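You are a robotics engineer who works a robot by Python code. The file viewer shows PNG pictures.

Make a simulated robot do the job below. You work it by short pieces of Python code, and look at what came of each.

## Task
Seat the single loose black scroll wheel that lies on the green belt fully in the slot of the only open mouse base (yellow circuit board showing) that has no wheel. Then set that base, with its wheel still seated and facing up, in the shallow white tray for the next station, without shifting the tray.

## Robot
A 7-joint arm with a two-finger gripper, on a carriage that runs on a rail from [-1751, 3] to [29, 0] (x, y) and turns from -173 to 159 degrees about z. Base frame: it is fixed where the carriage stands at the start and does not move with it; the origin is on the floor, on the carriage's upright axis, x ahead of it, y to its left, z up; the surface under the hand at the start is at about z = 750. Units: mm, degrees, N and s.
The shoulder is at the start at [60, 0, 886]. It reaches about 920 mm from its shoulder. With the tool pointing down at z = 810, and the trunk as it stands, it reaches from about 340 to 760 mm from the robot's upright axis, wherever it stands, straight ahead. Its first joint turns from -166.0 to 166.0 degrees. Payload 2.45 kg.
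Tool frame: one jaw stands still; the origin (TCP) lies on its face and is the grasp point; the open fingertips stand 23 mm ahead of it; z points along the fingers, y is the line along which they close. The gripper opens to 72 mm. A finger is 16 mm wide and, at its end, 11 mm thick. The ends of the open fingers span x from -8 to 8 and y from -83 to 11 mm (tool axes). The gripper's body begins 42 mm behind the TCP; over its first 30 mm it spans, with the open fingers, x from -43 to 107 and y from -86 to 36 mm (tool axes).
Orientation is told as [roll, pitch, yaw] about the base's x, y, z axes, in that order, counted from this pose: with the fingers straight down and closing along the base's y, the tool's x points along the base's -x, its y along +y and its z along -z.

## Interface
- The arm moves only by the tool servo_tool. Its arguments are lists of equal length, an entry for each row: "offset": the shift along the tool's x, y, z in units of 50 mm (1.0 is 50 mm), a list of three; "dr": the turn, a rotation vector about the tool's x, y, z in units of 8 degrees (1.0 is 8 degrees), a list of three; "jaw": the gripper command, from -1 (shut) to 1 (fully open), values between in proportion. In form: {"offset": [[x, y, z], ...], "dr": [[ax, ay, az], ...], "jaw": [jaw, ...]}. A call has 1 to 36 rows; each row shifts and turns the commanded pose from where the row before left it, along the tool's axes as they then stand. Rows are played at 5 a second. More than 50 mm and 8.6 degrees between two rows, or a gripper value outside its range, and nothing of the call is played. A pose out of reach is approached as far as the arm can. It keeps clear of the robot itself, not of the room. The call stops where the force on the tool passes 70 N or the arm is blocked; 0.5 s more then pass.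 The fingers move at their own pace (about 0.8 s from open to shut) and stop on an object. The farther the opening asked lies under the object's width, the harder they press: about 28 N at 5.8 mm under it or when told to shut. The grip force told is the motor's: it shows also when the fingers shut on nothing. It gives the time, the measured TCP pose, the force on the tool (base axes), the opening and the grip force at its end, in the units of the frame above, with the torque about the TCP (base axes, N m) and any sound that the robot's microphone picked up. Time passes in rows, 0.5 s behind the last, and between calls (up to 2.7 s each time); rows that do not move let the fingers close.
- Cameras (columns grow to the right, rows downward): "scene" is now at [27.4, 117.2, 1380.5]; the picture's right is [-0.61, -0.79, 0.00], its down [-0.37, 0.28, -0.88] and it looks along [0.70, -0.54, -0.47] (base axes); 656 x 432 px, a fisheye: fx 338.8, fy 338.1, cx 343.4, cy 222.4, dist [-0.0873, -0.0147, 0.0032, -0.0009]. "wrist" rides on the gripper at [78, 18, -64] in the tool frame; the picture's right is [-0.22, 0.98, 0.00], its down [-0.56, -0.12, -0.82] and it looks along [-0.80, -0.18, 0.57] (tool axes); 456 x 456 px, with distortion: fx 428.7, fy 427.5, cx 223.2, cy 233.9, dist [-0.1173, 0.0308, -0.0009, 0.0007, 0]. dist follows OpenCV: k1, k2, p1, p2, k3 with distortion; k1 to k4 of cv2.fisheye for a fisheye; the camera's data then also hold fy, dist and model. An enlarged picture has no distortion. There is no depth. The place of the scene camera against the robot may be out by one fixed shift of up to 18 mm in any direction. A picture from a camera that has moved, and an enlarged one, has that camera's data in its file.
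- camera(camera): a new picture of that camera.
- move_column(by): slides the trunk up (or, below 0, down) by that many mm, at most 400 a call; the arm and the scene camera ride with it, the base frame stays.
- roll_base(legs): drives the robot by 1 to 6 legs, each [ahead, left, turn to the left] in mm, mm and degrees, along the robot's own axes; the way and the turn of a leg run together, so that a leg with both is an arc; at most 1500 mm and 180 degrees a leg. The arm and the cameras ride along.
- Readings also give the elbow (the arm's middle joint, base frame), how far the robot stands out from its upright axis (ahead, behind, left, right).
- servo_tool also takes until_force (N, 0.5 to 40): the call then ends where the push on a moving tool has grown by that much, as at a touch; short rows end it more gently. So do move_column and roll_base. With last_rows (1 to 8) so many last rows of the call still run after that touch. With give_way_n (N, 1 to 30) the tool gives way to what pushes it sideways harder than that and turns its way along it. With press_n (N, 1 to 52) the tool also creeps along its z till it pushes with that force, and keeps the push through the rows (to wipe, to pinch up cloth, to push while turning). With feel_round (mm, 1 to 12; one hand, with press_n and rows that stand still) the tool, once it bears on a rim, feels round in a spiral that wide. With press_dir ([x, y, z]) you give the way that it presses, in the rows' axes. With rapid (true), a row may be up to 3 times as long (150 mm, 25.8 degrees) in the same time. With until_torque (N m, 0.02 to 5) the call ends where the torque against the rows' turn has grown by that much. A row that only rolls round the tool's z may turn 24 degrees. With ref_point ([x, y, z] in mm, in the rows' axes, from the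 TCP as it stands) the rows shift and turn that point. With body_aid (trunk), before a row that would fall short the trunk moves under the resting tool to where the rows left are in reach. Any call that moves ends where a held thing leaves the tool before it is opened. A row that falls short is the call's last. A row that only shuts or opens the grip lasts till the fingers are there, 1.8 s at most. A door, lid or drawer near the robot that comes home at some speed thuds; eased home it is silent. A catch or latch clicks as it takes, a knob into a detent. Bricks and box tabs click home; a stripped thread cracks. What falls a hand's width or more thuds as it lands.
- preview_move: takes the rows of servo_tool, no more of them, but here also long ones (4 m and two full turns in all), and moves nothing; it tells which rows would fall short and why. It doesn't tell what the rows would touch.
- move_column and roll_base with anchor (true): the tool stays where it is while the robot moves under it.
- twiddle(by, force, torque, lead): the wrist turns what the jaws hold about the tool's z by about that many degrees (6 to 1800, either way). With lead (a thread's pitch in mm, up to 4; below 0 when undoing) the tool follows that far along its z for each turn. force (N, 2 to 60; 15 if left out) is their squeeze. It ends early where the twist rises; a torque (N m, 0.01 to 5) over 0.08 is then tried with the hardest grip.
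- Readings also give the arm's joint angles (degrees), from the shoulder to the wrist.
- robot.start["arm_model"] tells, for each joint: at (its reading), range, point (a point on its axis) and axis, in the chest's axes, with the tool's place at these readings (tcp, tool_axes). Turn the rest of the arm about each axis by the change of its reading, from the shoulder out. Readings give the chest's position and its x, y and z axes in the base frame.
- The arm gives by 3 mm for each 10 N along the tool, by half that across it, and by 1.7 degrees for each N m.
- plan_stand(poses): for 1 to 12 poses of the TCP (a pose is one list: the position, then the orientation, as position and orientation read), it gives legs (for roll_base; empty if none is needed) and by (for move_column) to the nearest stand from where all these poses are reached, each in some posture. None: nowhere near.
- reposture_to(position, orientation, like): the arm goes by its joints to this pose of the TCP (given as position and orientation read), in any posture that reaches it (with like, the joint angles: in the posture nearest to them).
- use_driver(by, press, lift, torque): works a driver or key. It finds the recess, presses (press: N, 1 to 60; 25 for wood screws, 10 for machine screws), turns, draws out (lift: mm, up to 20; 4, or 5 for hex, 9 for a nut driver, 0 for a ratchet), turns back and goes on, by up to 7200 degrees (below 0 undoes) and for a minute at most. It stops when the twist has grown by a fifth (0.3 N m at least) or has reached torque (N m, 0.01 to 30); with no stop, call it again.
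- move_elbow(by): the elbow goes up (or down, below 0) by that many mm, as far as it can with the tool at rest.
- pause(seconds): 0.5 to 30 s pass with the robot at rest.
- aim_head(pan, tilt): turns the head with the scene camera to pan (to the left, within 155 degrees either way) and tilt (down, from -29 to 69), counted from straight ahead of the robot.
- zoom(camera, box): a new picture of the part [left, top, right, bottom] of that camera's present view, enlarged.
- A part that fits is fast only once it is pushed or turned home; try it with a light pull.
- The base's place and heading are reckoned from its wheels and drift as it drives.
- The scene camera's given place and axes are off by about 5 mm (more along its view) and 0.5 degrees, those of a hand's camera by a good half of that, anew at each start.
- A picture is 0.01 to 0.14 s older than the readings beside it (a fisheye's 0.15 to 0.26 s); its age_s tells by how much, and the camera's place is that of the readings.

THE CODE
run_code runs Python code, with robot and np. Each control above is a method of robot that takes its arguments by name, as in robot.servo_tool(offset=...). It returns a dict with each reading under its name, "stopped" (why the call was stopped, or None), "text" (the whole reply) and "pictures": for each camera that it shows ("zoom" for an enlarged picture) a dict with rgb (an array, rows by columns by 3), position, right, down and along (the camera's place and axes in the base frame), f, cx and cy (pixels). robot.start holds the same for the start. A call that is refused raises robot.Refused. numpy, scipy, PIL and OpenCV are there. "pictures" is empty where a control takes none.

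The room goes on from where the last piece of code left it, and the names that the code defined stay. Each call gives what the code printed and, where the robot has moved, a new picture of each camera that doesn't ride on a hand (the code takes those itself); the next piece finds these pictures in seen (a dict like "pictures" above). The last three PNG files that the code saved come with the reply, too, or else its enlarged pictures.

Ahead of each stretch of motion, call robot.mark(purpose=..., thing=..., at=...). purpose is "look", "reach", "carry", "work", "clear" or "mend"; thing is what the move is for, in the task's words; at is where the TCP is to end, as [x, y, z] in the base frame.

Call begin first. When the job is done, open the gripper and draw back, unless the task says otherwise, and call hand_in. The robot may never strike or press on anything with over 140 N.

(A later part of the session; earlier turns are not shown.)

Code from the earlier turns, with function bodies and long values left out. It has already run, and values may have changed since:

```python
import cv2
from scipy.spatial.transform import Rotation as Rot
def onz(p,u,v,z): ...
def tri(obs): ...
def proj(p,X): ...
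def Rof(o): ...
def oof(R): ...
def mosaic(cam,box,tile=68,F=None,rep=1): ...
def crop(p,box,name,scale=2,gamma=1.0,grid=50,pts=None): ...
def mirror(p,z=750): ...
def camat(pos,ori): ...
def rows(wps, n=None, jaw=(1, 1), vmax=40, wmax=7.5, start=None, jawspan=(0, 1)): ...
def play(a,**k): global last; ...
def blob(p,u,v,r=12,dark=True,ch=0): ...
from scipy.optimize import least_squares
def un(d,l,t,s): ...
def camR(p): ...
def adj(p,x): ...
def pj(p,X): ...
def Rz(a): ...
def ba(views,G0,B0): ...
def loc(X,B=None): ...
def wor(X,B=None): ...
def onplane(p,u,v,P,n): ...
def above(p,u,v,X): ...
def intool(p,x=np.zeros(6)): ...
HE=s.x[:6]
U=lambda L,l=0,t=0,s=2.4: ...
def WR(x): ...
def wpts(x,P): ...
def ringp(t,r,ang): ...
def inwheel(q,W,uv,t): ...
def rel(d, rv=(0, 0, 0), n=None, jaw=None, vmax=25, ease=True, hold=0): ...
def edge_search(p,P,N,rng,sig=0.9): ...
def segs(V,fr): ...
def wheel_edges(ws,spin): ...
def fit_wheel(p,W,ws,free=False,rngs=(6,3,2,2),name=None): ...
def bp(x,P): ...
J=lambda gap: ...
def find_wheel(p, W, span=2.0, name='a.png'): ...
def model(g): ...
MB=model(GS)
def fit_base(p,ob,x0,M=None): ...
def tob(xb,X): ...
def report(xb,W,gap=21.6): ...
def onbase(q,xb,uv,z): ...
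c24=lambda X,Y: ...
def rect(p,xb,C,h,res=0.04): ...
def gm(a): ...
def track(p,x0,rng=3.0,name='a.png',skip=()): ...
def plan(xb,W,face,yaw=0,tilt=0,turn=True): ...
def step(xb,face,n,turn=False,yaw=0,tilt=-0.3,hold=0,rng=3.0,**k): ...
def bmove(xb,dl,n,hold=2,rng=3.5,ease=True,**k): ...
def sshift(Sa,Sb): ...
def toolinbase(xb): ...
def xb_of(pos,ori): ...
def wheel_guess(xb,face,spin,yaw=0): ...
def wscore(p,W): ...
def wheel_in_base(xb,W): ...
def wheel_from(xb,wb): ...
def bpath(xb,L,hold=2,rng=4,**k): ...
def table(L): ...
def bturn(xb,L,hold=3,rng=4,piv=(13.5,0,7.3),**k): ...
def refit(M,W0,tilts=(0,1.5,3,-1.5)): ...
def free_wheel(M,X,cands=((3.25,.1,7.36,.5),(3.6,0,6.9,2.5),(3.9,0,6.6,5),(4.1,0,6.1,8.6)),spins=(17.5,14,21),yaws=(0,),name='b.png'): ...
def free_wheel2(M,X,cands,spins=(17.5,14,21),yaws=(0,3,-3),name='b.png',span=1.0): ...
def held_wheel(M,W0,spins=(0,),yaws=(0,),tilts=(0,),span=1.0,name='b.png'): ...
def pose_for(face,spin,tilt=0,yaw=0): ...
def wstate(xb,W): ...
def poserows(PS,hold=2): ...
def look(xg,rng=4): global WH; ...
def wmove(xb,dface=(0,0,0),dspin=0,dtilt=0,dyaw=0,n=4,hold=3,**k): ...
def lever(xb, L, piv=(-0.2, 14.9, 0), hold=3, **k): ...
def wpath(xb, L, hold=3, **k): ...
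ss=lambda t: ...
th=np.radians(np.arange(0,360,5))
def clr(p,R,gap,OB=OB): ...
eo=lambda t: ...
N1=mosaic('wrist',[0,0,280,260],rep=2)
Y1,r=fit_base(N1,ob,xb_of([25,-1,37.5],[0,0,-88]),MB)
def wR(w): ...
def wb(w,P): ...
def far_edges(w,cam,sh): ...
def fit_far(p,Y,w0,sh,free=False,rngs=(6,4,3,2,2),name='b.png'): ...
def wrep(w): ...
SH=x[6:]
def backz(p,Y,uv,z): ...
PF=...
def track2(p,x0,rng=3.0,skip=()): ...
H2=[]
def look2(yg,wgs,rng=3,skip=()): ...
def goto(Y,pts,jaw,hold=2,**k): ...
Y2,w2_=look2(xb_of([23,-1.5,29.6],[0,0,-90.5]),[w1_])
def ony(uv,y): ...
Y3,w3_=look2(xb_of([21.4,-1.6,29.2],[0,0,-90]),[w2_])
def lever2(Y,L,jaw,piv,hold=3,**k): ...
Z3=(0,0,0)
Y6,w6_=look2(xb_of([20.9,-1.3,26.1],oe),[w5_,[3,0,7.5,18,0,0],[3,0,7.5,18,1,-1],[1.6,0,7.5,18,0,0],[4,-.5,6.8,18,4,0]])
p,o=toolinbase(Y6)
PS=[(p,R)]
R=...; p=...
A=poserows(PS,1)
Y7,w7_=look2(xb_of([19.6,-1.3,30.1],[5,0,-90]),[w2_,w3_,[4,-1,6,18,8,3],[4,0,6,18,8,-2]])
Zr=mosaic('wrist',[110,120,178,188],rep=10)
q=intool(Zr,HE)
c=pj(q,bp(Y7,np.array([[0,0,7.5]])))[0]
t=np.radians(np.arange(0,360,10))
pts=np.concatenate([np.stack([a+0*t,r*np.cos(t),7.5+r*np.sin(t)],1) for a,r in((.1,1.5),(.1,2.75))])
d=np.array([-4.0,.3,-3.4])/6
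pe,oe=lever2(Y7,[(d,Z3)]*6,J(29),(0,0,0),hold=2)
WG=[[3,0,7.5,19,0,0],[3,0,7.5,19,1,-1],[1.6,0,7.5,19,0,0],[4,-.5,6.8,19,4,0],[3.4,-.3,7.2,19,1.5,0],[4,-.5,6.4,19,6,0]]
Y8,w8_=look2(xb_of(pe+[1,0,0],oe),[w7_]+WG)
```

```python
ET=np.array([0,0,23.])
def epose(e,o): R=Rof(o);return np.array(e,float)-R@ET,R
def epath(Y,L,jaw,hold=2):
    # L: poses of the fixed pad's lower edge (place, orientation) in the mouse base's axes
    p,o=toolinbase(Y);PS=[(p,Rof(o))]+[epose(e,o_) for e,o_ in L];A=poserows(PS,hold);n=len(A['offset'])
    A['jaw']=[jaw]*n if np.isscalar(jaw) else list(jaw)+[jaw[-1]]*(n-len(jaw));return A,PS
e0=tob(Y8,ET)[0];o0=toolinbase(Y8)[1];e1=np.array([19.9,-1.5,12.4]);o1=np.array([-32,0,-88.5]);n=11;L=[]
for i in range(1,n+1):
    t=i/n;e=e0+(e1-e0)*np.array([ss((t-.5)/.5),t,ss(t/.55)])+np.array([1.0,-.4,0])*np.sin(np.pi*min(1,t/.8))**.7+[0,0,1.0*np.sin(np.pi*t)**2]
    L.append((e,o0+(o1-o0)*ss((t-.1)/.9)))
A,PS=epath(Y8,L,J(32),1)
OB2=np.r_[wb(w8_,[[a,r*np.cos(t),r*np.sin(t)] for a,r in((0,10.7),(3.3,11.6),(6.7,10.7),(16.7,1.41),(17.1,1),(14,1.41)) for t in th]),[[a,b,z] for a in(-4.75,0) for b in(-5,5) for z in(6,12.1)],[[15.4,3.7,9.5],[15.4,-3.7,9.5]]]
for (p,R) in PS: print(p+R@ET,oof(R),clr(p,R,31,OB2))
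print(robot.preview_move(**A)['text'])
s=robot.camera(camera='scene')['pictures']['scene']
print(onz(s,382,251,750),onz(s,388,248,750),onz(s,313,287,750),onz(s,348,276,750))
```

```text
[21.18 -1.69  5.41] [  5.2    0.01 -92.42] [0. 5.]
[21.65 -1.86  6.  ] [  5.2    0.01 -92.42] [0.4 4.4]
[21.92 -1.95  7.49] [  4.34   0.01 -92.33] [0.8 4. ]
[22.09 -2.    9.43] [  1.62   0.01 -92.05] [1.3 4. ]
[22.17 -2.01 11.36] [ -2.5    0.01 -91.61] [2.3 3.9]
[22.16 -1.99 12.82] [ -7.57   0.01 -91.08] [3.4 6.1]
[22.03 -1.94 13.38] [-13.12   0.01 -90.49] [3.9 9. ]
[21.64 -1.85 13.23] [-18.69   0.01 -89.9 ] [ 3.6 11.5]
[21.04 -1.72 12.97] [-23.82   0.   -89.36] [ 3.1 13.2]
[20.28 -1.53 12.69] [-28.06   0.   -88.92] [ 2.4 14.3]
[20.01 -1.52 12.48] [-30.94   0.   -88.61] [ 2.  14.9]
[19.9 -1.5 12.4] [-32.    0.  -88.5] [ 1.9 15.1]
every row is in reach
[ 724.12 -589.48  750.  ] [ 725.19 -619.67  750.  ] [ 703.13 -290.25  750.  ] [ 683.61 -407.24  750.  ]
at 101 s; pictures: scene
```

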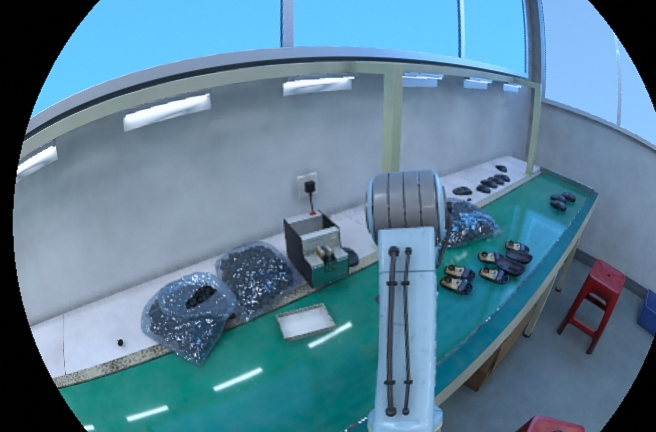

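```python
robot.mark(purpose='mend',thing='scroll wheel leaning in the slot',at=[446,-380,791.5])
e1=np.array([19.9,-1.5,11.8]);L=[]
for i in range(1,n+1):
    t=i/n;e=e0+(e1-e0)*np.array([ss((t-.5)/.5),t,ss(t/.55)])+np.array([1.0,-.4,0])*max(0,np.sin(np.pi*min(1,t/.8)))**.7+[0,0,.8*np.sin(np.pi*t)**2]
    L.append((e,o0+(o1-o0)*ss((t-.1)/.9)))
A,PS=epath(Y8,L,[J(29),J(29),J(29),J(32.2)],1);play(A)
Y9,w9_=look2(xb_of(PS[-1][0],o1),[w8_])
```

```text
t: 104.1
position: [446.0, -379.9, 790.9]
orientation: [-31.7, 0.1, -72.0]
ft_force: [-0.3, -0.3, -0.5]
torque: [0.02, 0.01, 0.0]
finger_gap: 32.7
grip_force: 0.0
joint angles: [17.4, 51.8, -32.7, 84.3, -24.1, 77.3, 8.6]
elbow: [375.6, -120.2, 1113.9]
joints allow a turn about the tool's z of: [270.0, -200.0]
trunk travel left (down, up): [-369.0, 221.0]
robot x, y, heading: [-1.2, 1.6, 0.1]
stands out: [602.0, 1962.0, 218.0, 418.0]
chest position: [-0.5, -0.2, 886.9]
chest axes: [[1.0, 0.0, 0.0], [0.0, 1.0, 0.0], [0.0, 0.0, 1.0]]
head pan, tilt: [-37.7, 27.8]
base [  2.14 -12.5   43.14   1.6  -32.41  88.43] {'sFE': 0.4, 'sFK': 3.3, 'yK': 1.1, 'cE': 0.5, 'pF': 0.3}
tool [33.72 -0.97 29.73] [-32.44  -0.76 -88.67] tips [[21.4, -1.51, 10.32], [-6.2, -1.92, 27.86]]
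score 285
stub [-0.05 -0.44  5.61] axle end [20.71 -0.24  8.59] fork in [-0.31  7.47] fork out [-0.29  7.82] face a 4.08 spin 18.8 tilt 8.18 yaw 0.55
at 104 s; pictures: scene, b.png, a.png
```

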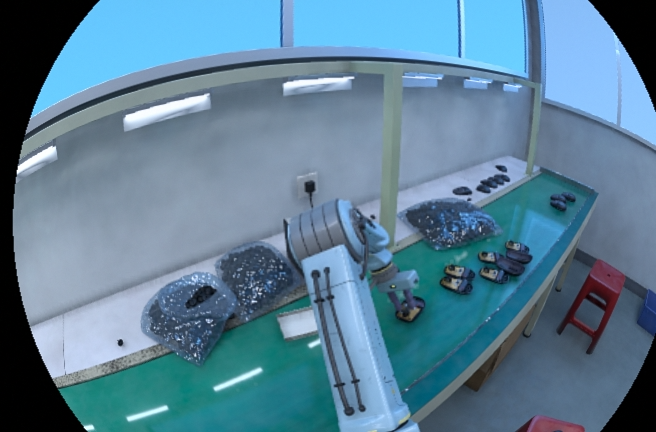

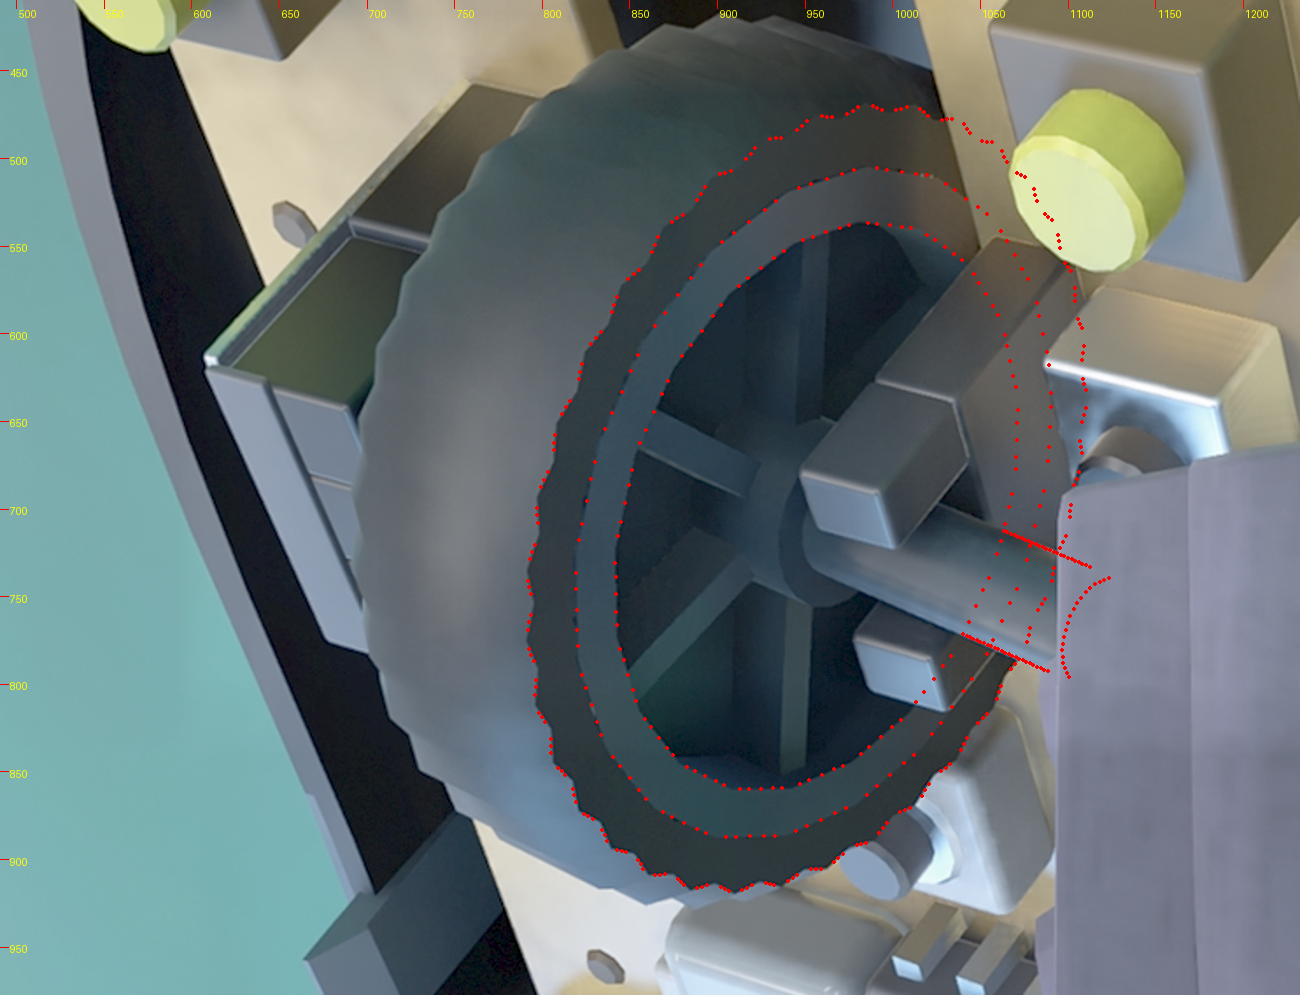

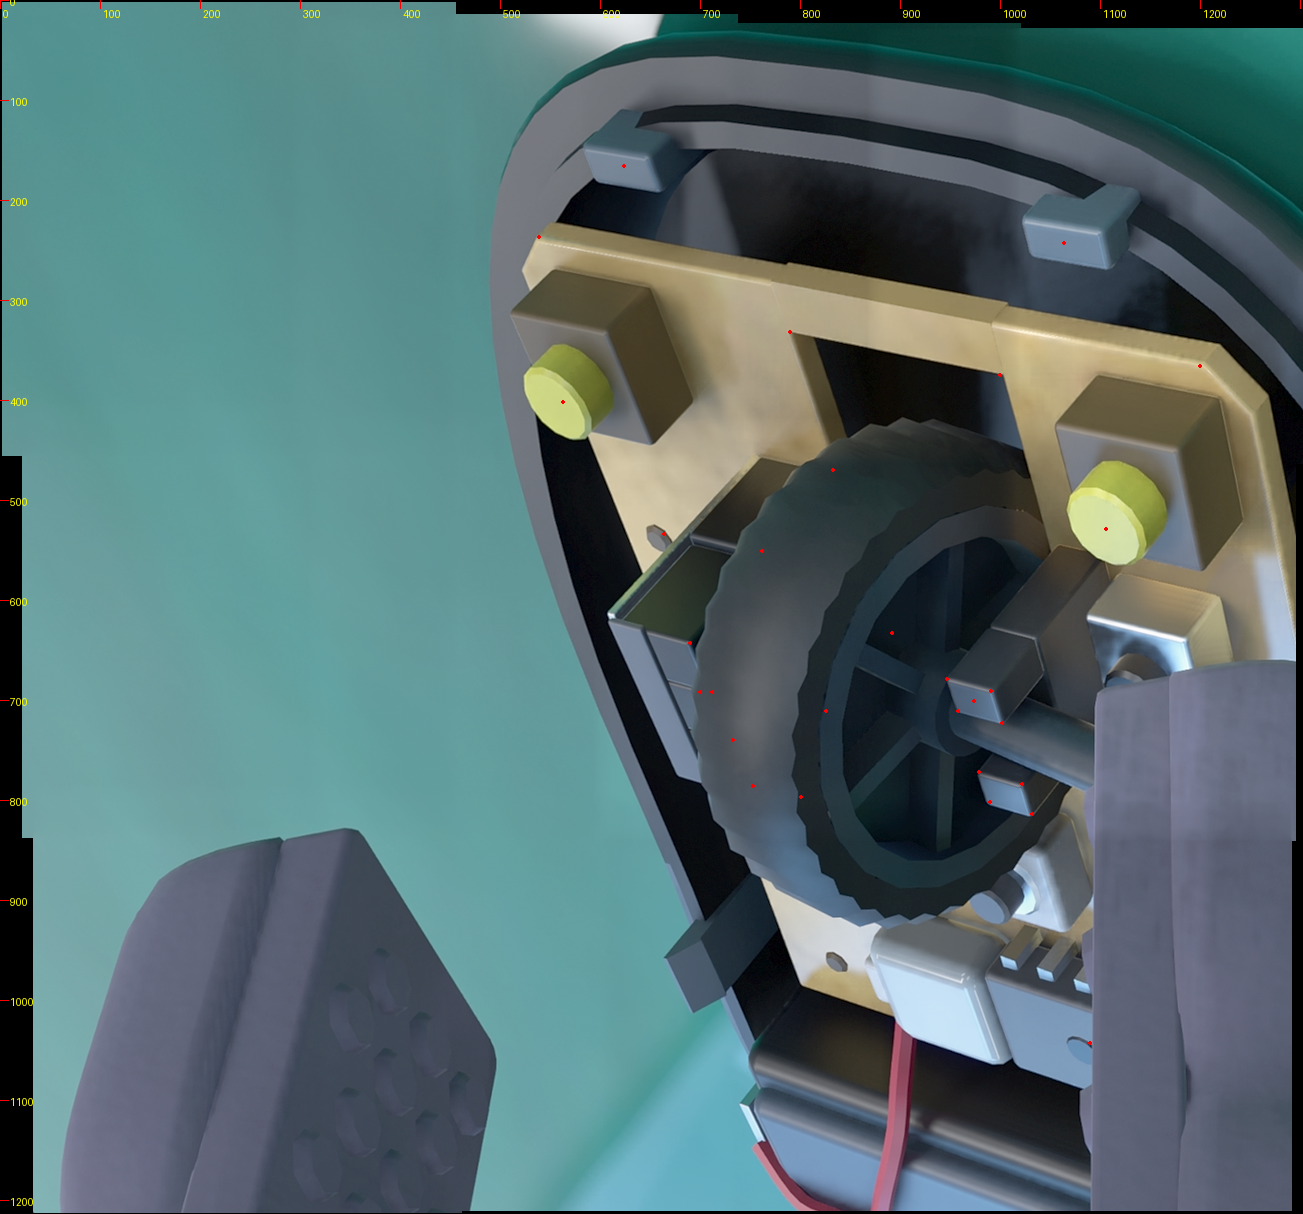

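```python
N9=H2[-1][0]
ob=dict(v1=(659,537),v3=(837,961),sFE=(790,332),sFK=(1001,376),eTF=(689,641),pFiF=(947,678),pFoF=(991,689),pFoR=(1002,722),pRoR=(1031,815),pRiF=(978,770),kBiF=(1060,545))
Y9,r=fit_base(N9,ob,Y9,MB);print(Y9,toolinbase(Y9),tob(Y9,ET),np.round(r,1).tolist())
w9_,sc=fit_far(N9,Y9,w9_,SH,name=None);wrep(w9_)
PF9={k:(backz(N9,Y9,uv,z),h) for k,(uv,z,h) in dict(v1=((657,535),.12,1.0),v3=((837,961),.12,1.4),sFE=((790,332),0,1.4),sFK=((1001,376),0,1.4),yE=((558,403),5.1,2.2),yK=((1105,527),5.1,2.2),cE=((540,238),0,1.5),cK=((1203,363),0,1.5),eT=((630,632),12.09,1.3),pF=((975,700),9.51,1.1),hE=((625,168),-.6,2.6),hK=((1066,243),-.6,2.6),xt=((940,1005),4,3.5)).items()}
REF={'front':(N1,Y1,PF),'lean':(N9,Y9,PF9)};ref='lean'
def track2(p,x0,rng=3.0,skip=()):
    Nr,Yr,Pr=REF[ref];xb=np.array(x0,float);q=intool(p,HE);Mm={k:v[0] for k,v in Pr.items()}
    for rg,keys,th in((rng,('yE','yK','hE','hK','cK','cE','eT'),.6),(.6,Pr,.65),(.3,Pr,.7)):
        ob={}
        for k in keys:
            if k in skip: continue
            C_,h=Pr[k];T=gm(rect(Nr,Yr,C_,h));I=gm(rect(p,xb,C_,h+rg));R=cv2.matchTemplate(I,T,cv2.TM_CCOEFF_NORMED)
            j,i=np.unravel_index(R.argmax(),R.shape);n=R.shape[0]
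            if R.max()<th or min(i,j)==0 or max(i,j)==n-1: continue
            sub=lambda a,b,c:0.5*(a-c)/(a-2*b+c)
            d=(np.array([i+sub(*R[j,i-1:i+2]),j+sub(*R[j-1:j+2,i])])-(n-1)/2)*.04
            ob[k]=pj(q,bp(xb,C_+[d[0],d[1],0]))[0]
        X=np.array([Mm[k] for k in ob]);uv=np.array(list(ob.values()))
        if rg==rng: xb=least_squares(lambda x:np.r_[(pj(q,bp(x,X))-uv).ravel(),(x[3:]-np.array(x0)[3:])*2],xb,loss='soft_l1',f_scale=3).x
        else: xb,r=fit_base(p,ob,xb,Mm)
    print('base',xb,{k:round(float(np.linalg.norm(e)),1) for k,e in zip(ob,r)});return xb
S9=mosaic('scene',[375,270,443,338],rep=3);crop(S9,[0,0,S9['rgb'].shape[1],S9['rgb'].shape[0]],'a.png',2,.6)
OB2=wb(w9_,[[a,r*np.cos(t),r*np.sin(t)] for a,r in((16.7,1.41),(17.1,1)) for t in th]);p,o=toolinbase(Y9);print(clr(p,Rof(o),32,OB2),OB2[OB2[:,2].argmax()],OB2[72:][OB2[72:,2].argmax()])
```

```text
[  2.16 -12.63  43.     0.91 -31.95  88.18] (array([33.52, -1.29, 29.79]), array([-31.96,   0.06, -88.46])) [[21.35 -1.6  10.28]] [[1.1, 0.7], [-0.2, -0.2], [-0.1, -0.7], [1.3, -2.1], [-0.7, 0.7], [0.2, -0.5], [0.5, 0.3], [-0.2, 0.4], [-0.6, -0.2], [-0.0, 2.0], [-1.1, -1.4]]
stub [-0.06 -0.54  5.41] axle end [20.67 -0.31  8.56] fork in [-0.4   7.38] fork out [-0.37  7.76] face a 4.06 spin 19.6 tilt 8.65 yaw 0.65
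[ 0.9 31.4] [20.36 -0.3   9.94] [20.81 -0.3   9.59]
at 104 s; pictures: a.png
```

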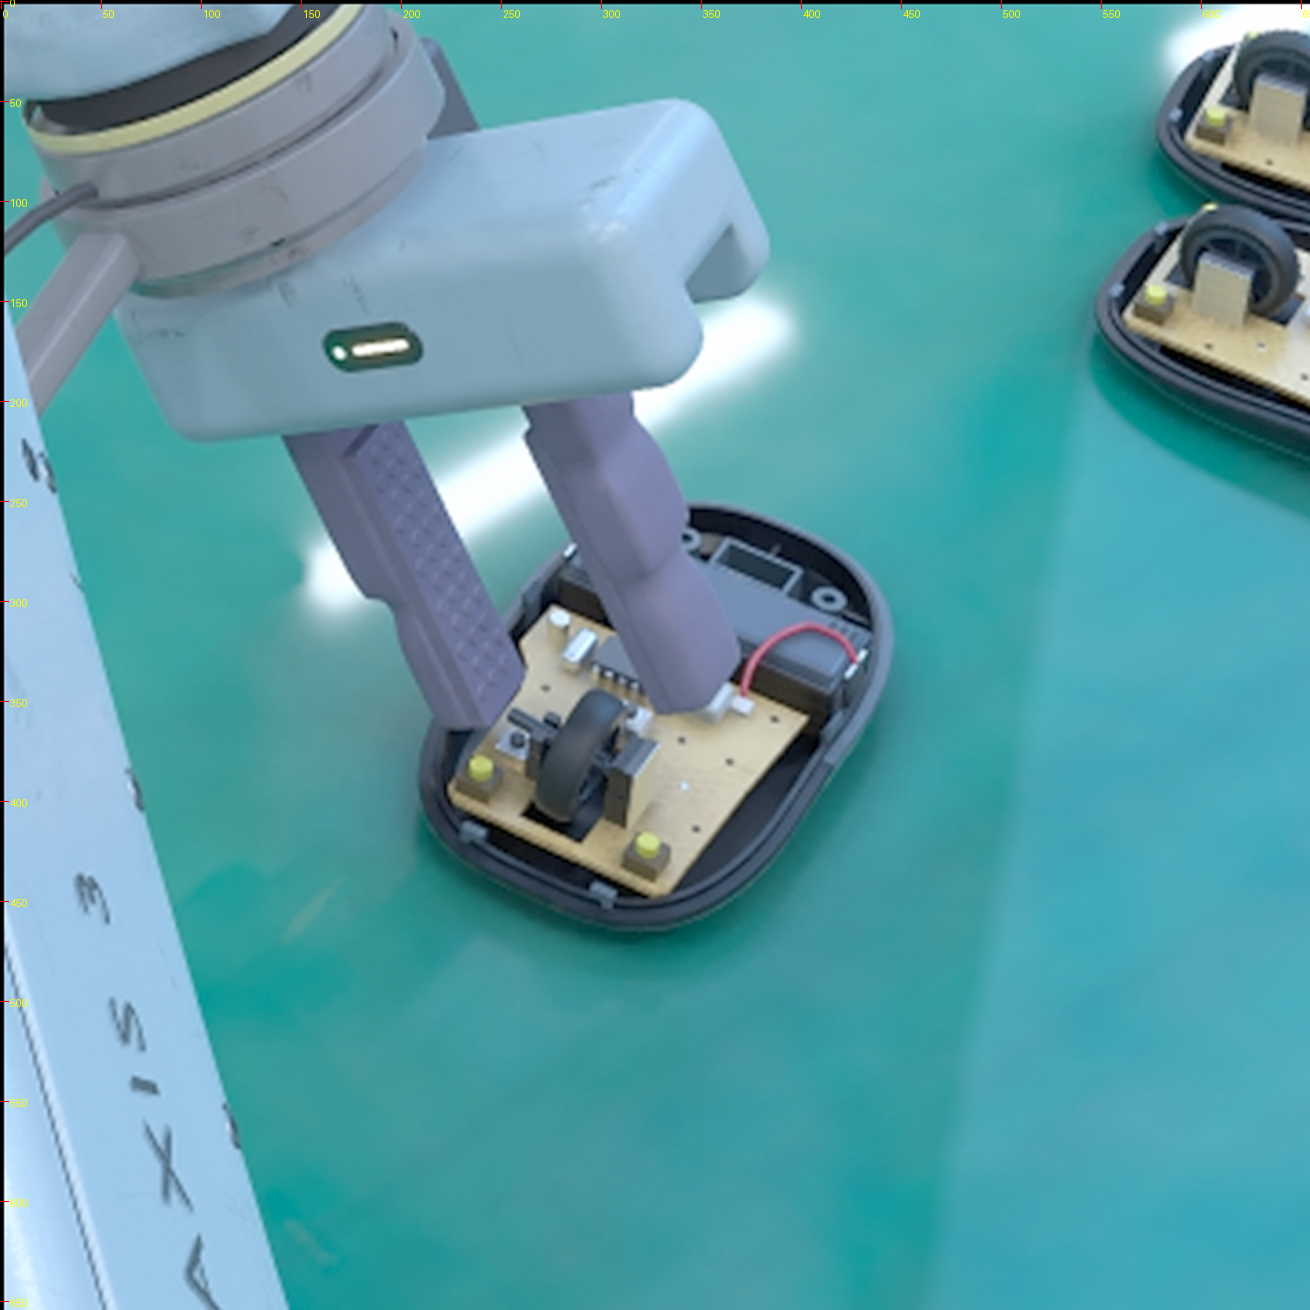

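```python
robot.mark(purpose='work',thing='scroll wheel pressed home in the slot of the mouse base',at=[441,-381.4,790.4])
pe,oe=lever2(Y9,[((-1.2,0,.55),Z3),((-1.1,0,.1),Z3)]+[((-.7,0,-.27),Z3)]*4,J(32.2),(0,0,0),hold=2)
Y10,w10_=look2(xb_of(pe+[2,0,0],oe-[0,0,1.5]),[w9_]+WG)
```

```text
t: 105.8
position: [440.8, -380.6, 789.9]
orientation: [-31.7, 0.1, -72.0]
ft_force: [0.3, -1.0, -0.8]
mean force: [-0.33, -0.09, 0.19]
torque: [0.01, 0.0, -0.01]
finger_gap: 32.7
grip_force: 0.1
joint angles: [17.5, 51.4, -32.8, 85.1, -24.0, 76.5, 8.7]
elbow: [373.3, -122.6, 1112.8]
joints allow a turn about the tool's z of: [270.0, -200.0]
trunk travel left (down, up): [-369.0, 221.0]
robot x, y, heading: [-1.2, 1.6, 0.1]
stands out: [597.0, 1962.0, 219.0, 419.0]
chest position: [-0.5, -0.2, 886.9]
chest axes: [[1.0, 0.0, 0.0], [0.0, 1.0, 0.0], [0.0, 0.0, 1.0]]
head pan, tilt: [-37.7, 27.8]
base [  2.02  -8.98  41.04   0.38 -31.92  89.2 ] {'v1': 0.1, 'v3': 0.1, 'sFE': 0.4, 'sFK': 0.1, 'yE': 0.3, 'yK': 0.5, 'cE': 0.1, 'eT': 0.1, 'pF': 0.4, 'hE': 0.5, 'hK': 0.1, 'xt': 0.5}
tool [29.35 -1.7  30.09] [-31.92   0.04 -89.32] tips [[17.18, -1.83, 10.56], [-10.57, -2.17, 27.86]]
score 249
stub [-1.04  0.04  7.57] axle end [19.92 -0.46  7.29] fork in [-0.29  7.39] fork out [-0.35  7.35] face a 3.13 spin 22.6 tilt -0.76 yaw -1.38
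at 106 s; pictures: scene, b.png, a.png
```

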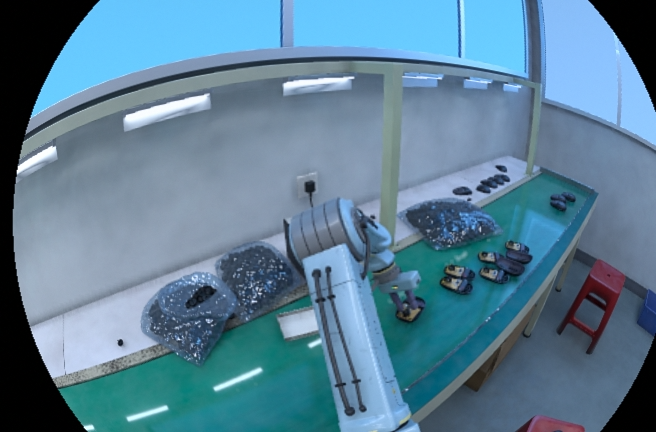

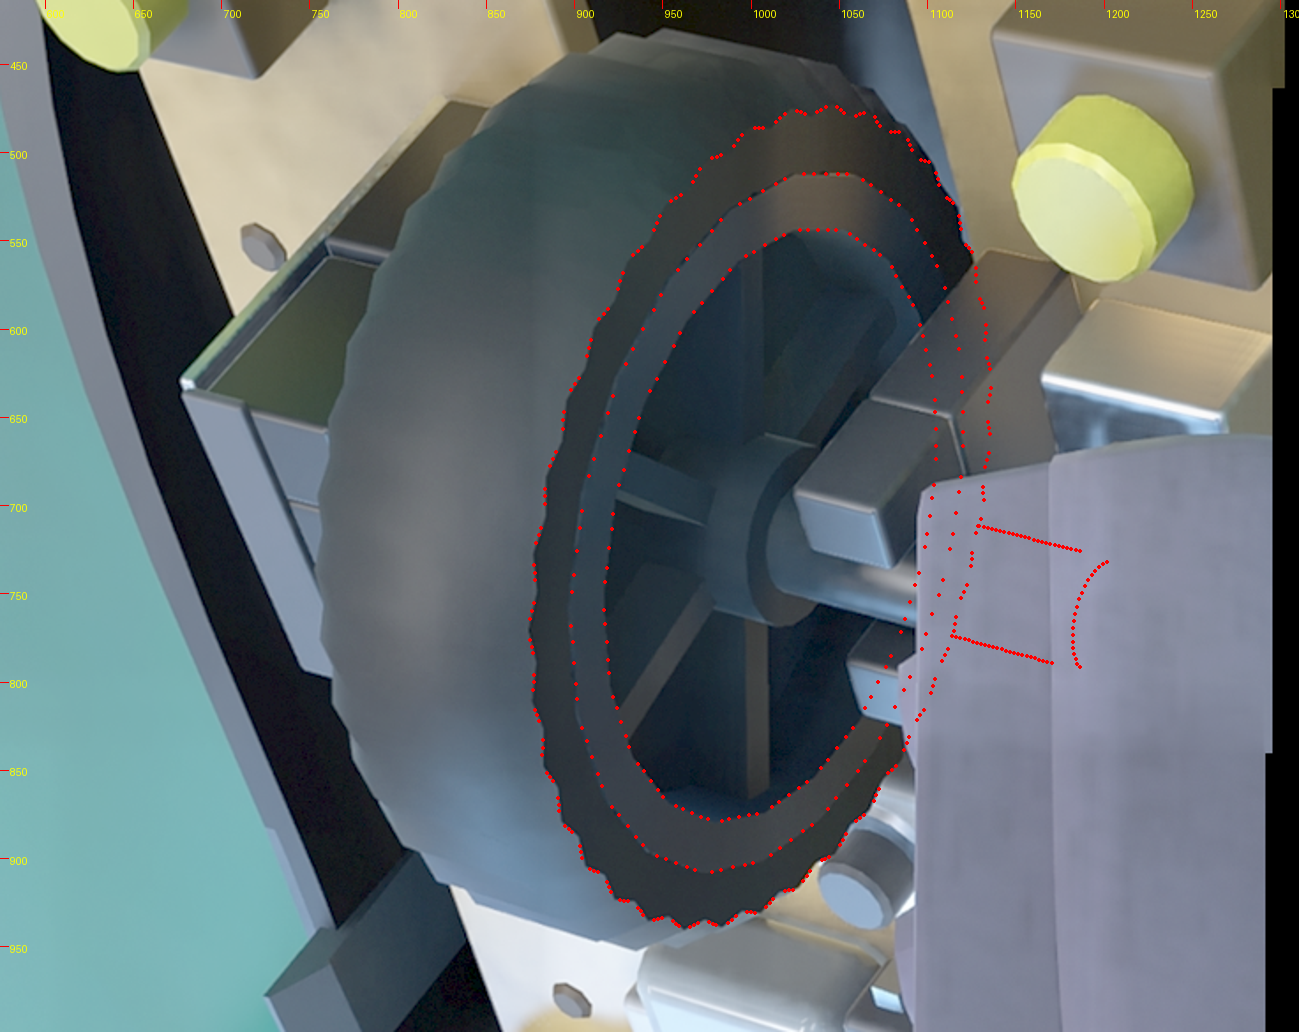

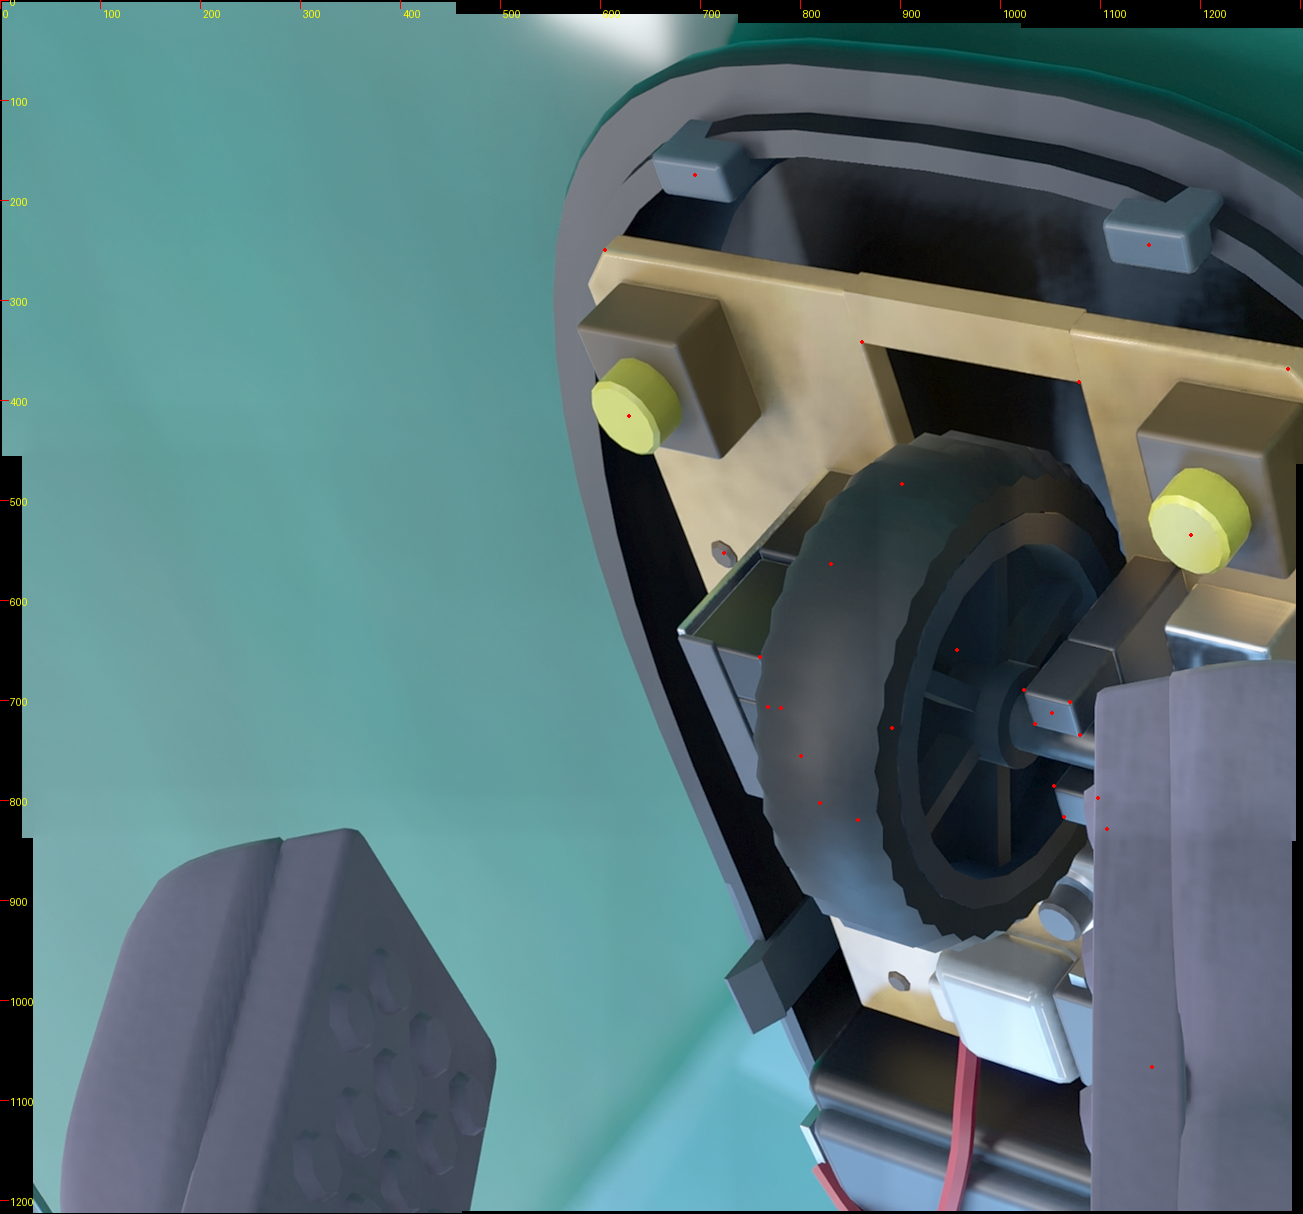

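```python
d=np.array([3.2,0,-1.95])/4
pe,oe=lever2(Y10,[(d,Z3)]*4,J(32.2),(0,0,0),hold=1)
WG=[[3,0,7.5,22,0,0],[3.1,0,7.5,22,-.7,-1.3],[1.6,0,7.5,22,0,0],[4,-.5,6.8,22,4,0],[3.4,-.1,7.2,22,1,-1],[4,-.3,6,22,8.5,0]]
Y11,w11_=look2(xb_of(pe,oe),[w10_]+WG)
```

```text
t: 106.9
position: [444.4, -380.4, 787.6]
orientation: [-31.7, 0.1, -72.0]
ft_force: [1.0, 0.2, 3.1]
torque: [-0.01, 0.0, -0.01]
finger_gap: 32.7
grip_force: 0.1
joint angles: [17.4, 51.8, -32.7, 84.8, -24.0, 76.7, 8.9]
elbow: [376.2, -119.6, 1113.9]
joints allow a turn about the tool's z of: [270.0, -200.0]
trunk travel left (down, up): [-369.0, 221.0]
robot x, y, heading: [-1.2, 1.6, 0.1]
stands out: [600.0, 1962.0, 218.0, 418.0]
chest position: [-0.5, -0.2, 887.0]
chest axes: [[1.0, 0.0, 0.0], [0.0, 1.0, -0.0001], [0.0, 0.0001, 1.0]]
head pan, tilt: [-37.7, 27.8]
base [  1.65 -12.58  40.94   0.4  -31.92  89.18] {'v1': 0.2, 'v3': 0.1, 'sFE': 0.1, 'sFK': 0.1, 'yE': 0.3, 'yK': 0.1, 'cE': 0.2, 'cK': 0.3, 'eT': 0.2, 'pF': 0.6, 'hE': 0.4, 'hK': 0.0, 'xt': 0.1}
tool [32.34 -1.27 28.09] [-31.92   0.03 -89.3 ] tips [[20.18, -1.41, 8.57], [-7.57, -1.76, 25.86]]
score 244
stub [-0.89 -0.16  7.98] axle end [20.06 -0.4   7.07] fork in [-0.32  7.38] fork out [-0.35  7.28] face a 3.27 spin 20.7 tilt -2.49 yaw -0.66
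at 107 s; pictures: scene, b.png, a.png
```

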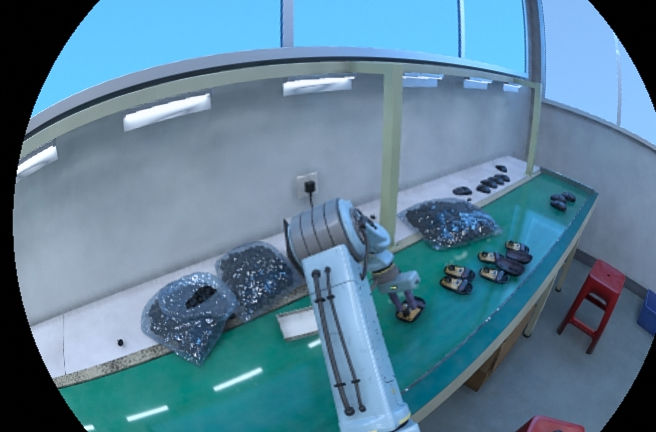

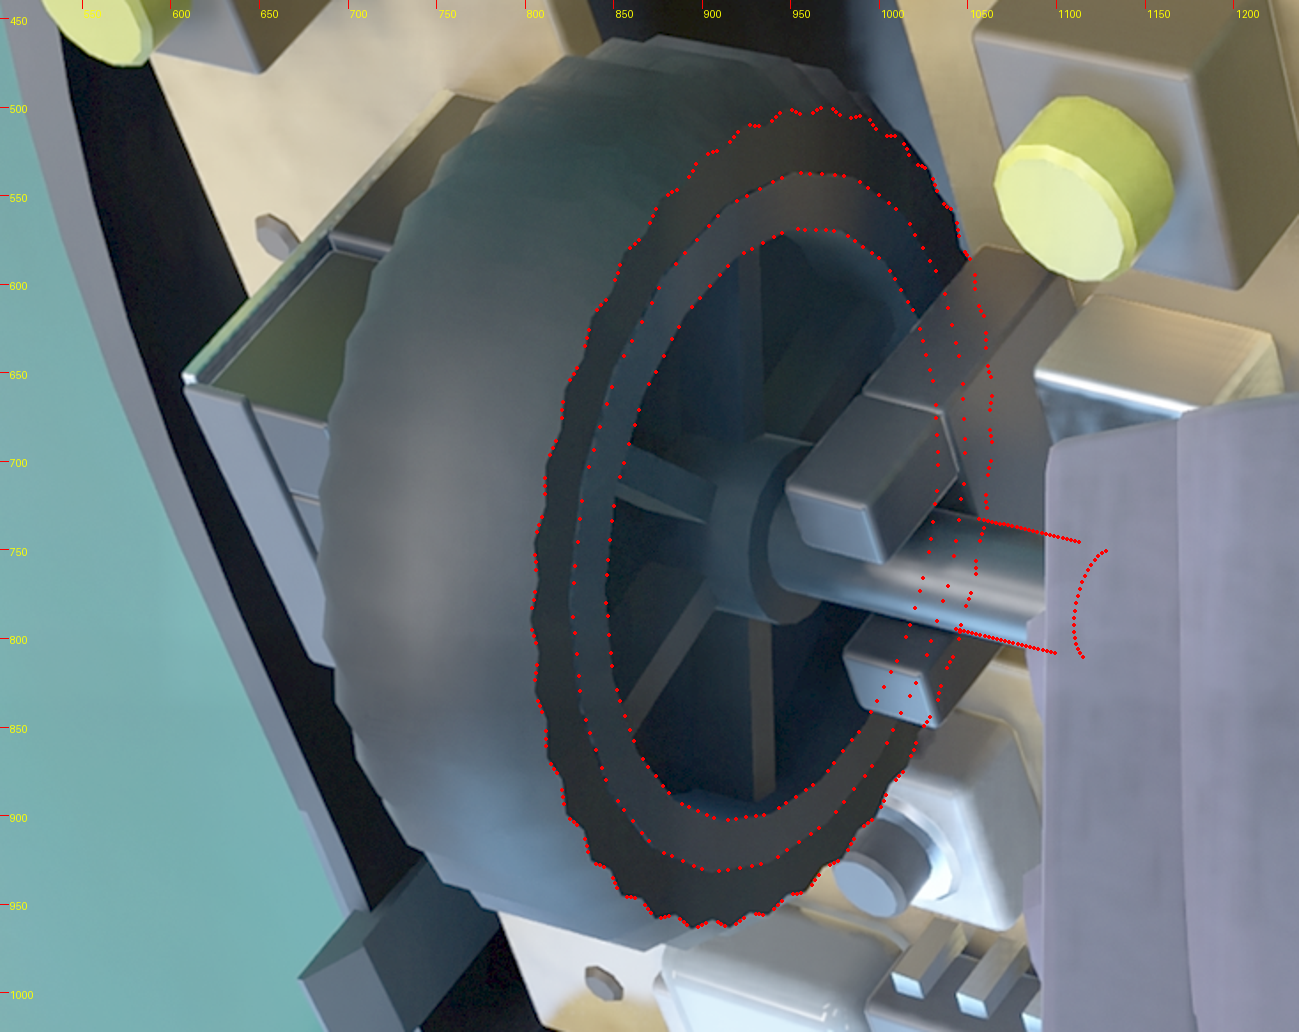

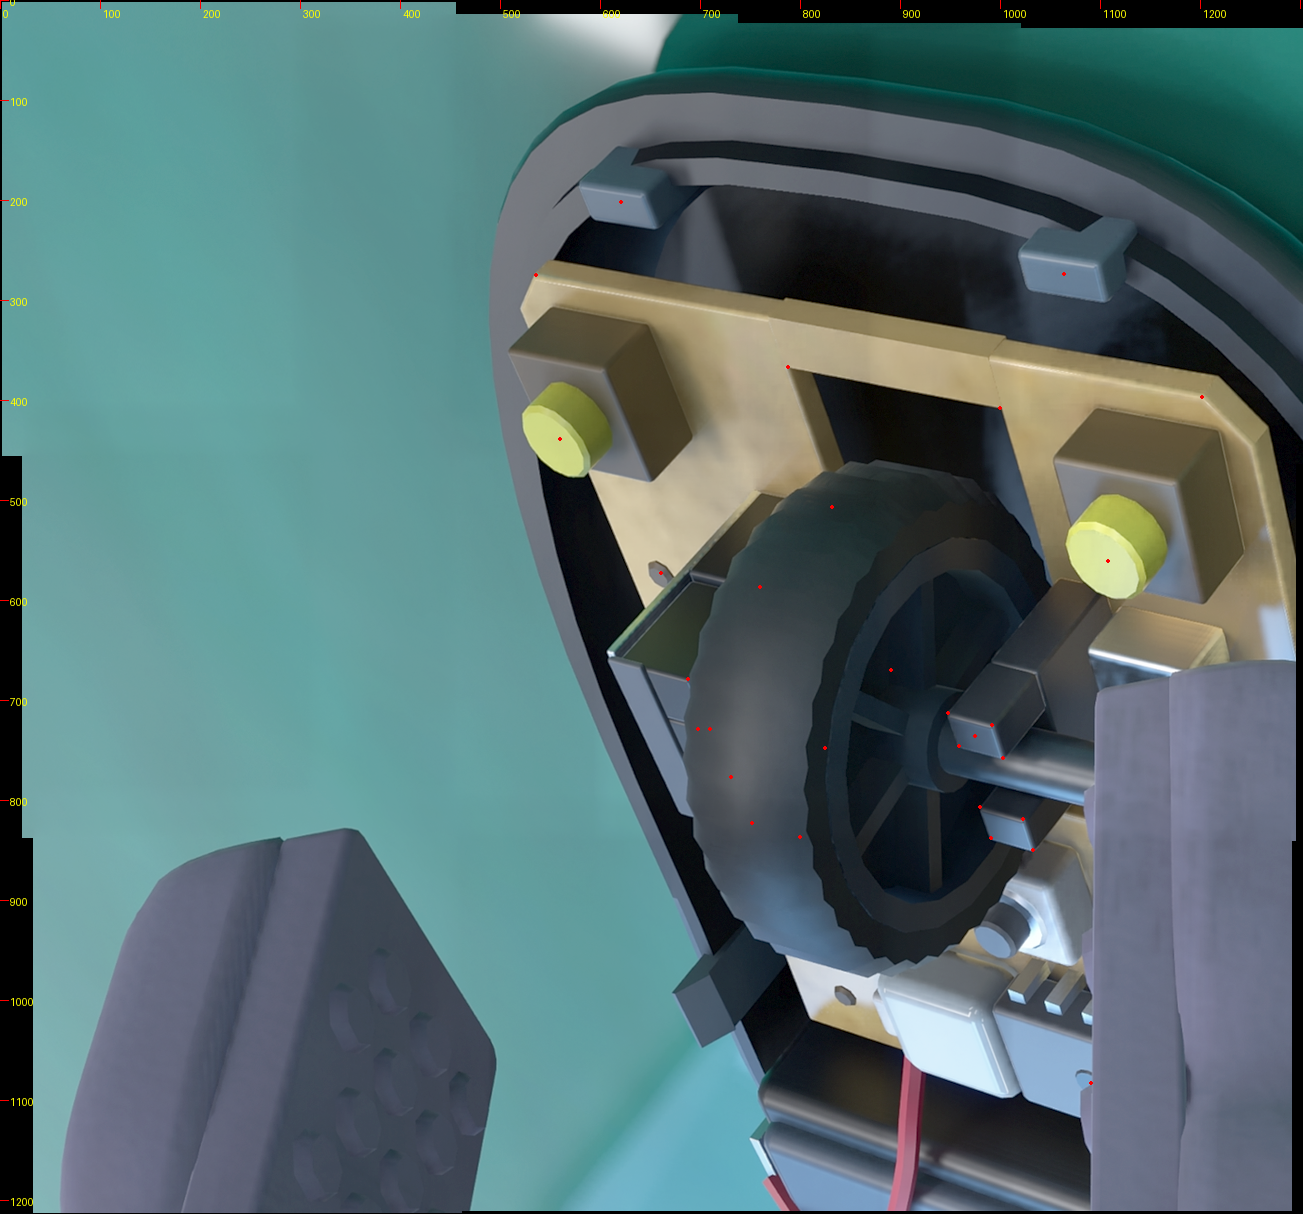

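```python
pe,oe=lever2(Y11,[((.35,0,-.1),Z3),((.25,0,-.15),Z3),((.05,0,-.2),Z3)],J(32.2),(0,0,0),hold=2)
Y12,w12_=look2(xb_of(pe,oe),[w11_]+WG)
```

```text
t: 108.0
position: [443.2, -381.5, 787.8]
orientation: [-31.7, 0.1, -72.0]
ft_force: [0.0, 0.5, 0.1]
mean force: [0.2, 0.24, 0.28]
torque: [0.01, 0.02, -0.01]
finger_gap: 32.7
grip_force: 0.0
joint angles: [17.6, 51.9, -32.7, 84.6, -23.9, 76.7, 8.8]
elbow: [375.3, -121.7, 1110.5]
joints allow a turn about the tool's z of: [270.0, -200.0]
trunk travel left (down, up): [-369.0, 221.0]
robot x, y, heading: [-1.2, 1.6, 0.1]
stands out: [600.0, 1961.0, 218.0, 419.0]
chest position: [-0.5, -0.2, 886.9]
chest axes: [[1.0, 0.0, 0.0], [0.0, 1.0, 0.0], [0.0, 0.0, 1.0]]
head pan, tilt: [-37.7, 27.8]
base [  2.74 -12.99  40.54   0.16 -31.96  89.55] {'v1': 0.2, 'v3': 0.1, 'sFE': 0.1, 'sFK': 0.1, 'yE': 0.3, 'yK': 0.2, 'cE': 0.3, 'cK': 0.4, 'eT': 0.1, 'pF': 0.5, 'hE': 1.3, 'hK': 0.1, 'xt': 0.3}
tool [32.49 -2.57 27.52] [-31.96   0.08 -89.62] tips [[20.32, -2.62, 8.0], [-7.42, -2.83, 25.31]]
score 267
stub [-1.17  0.    7.57] axle end [19.79 -0.49  7.26] fork in [-0.33  7.36] fork out [-0.39  7.32] face a 3.00 spin 21.9 tilt -0.85 yaw -1.35
at 108 s; pictures: scene, b.png, a.png
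```

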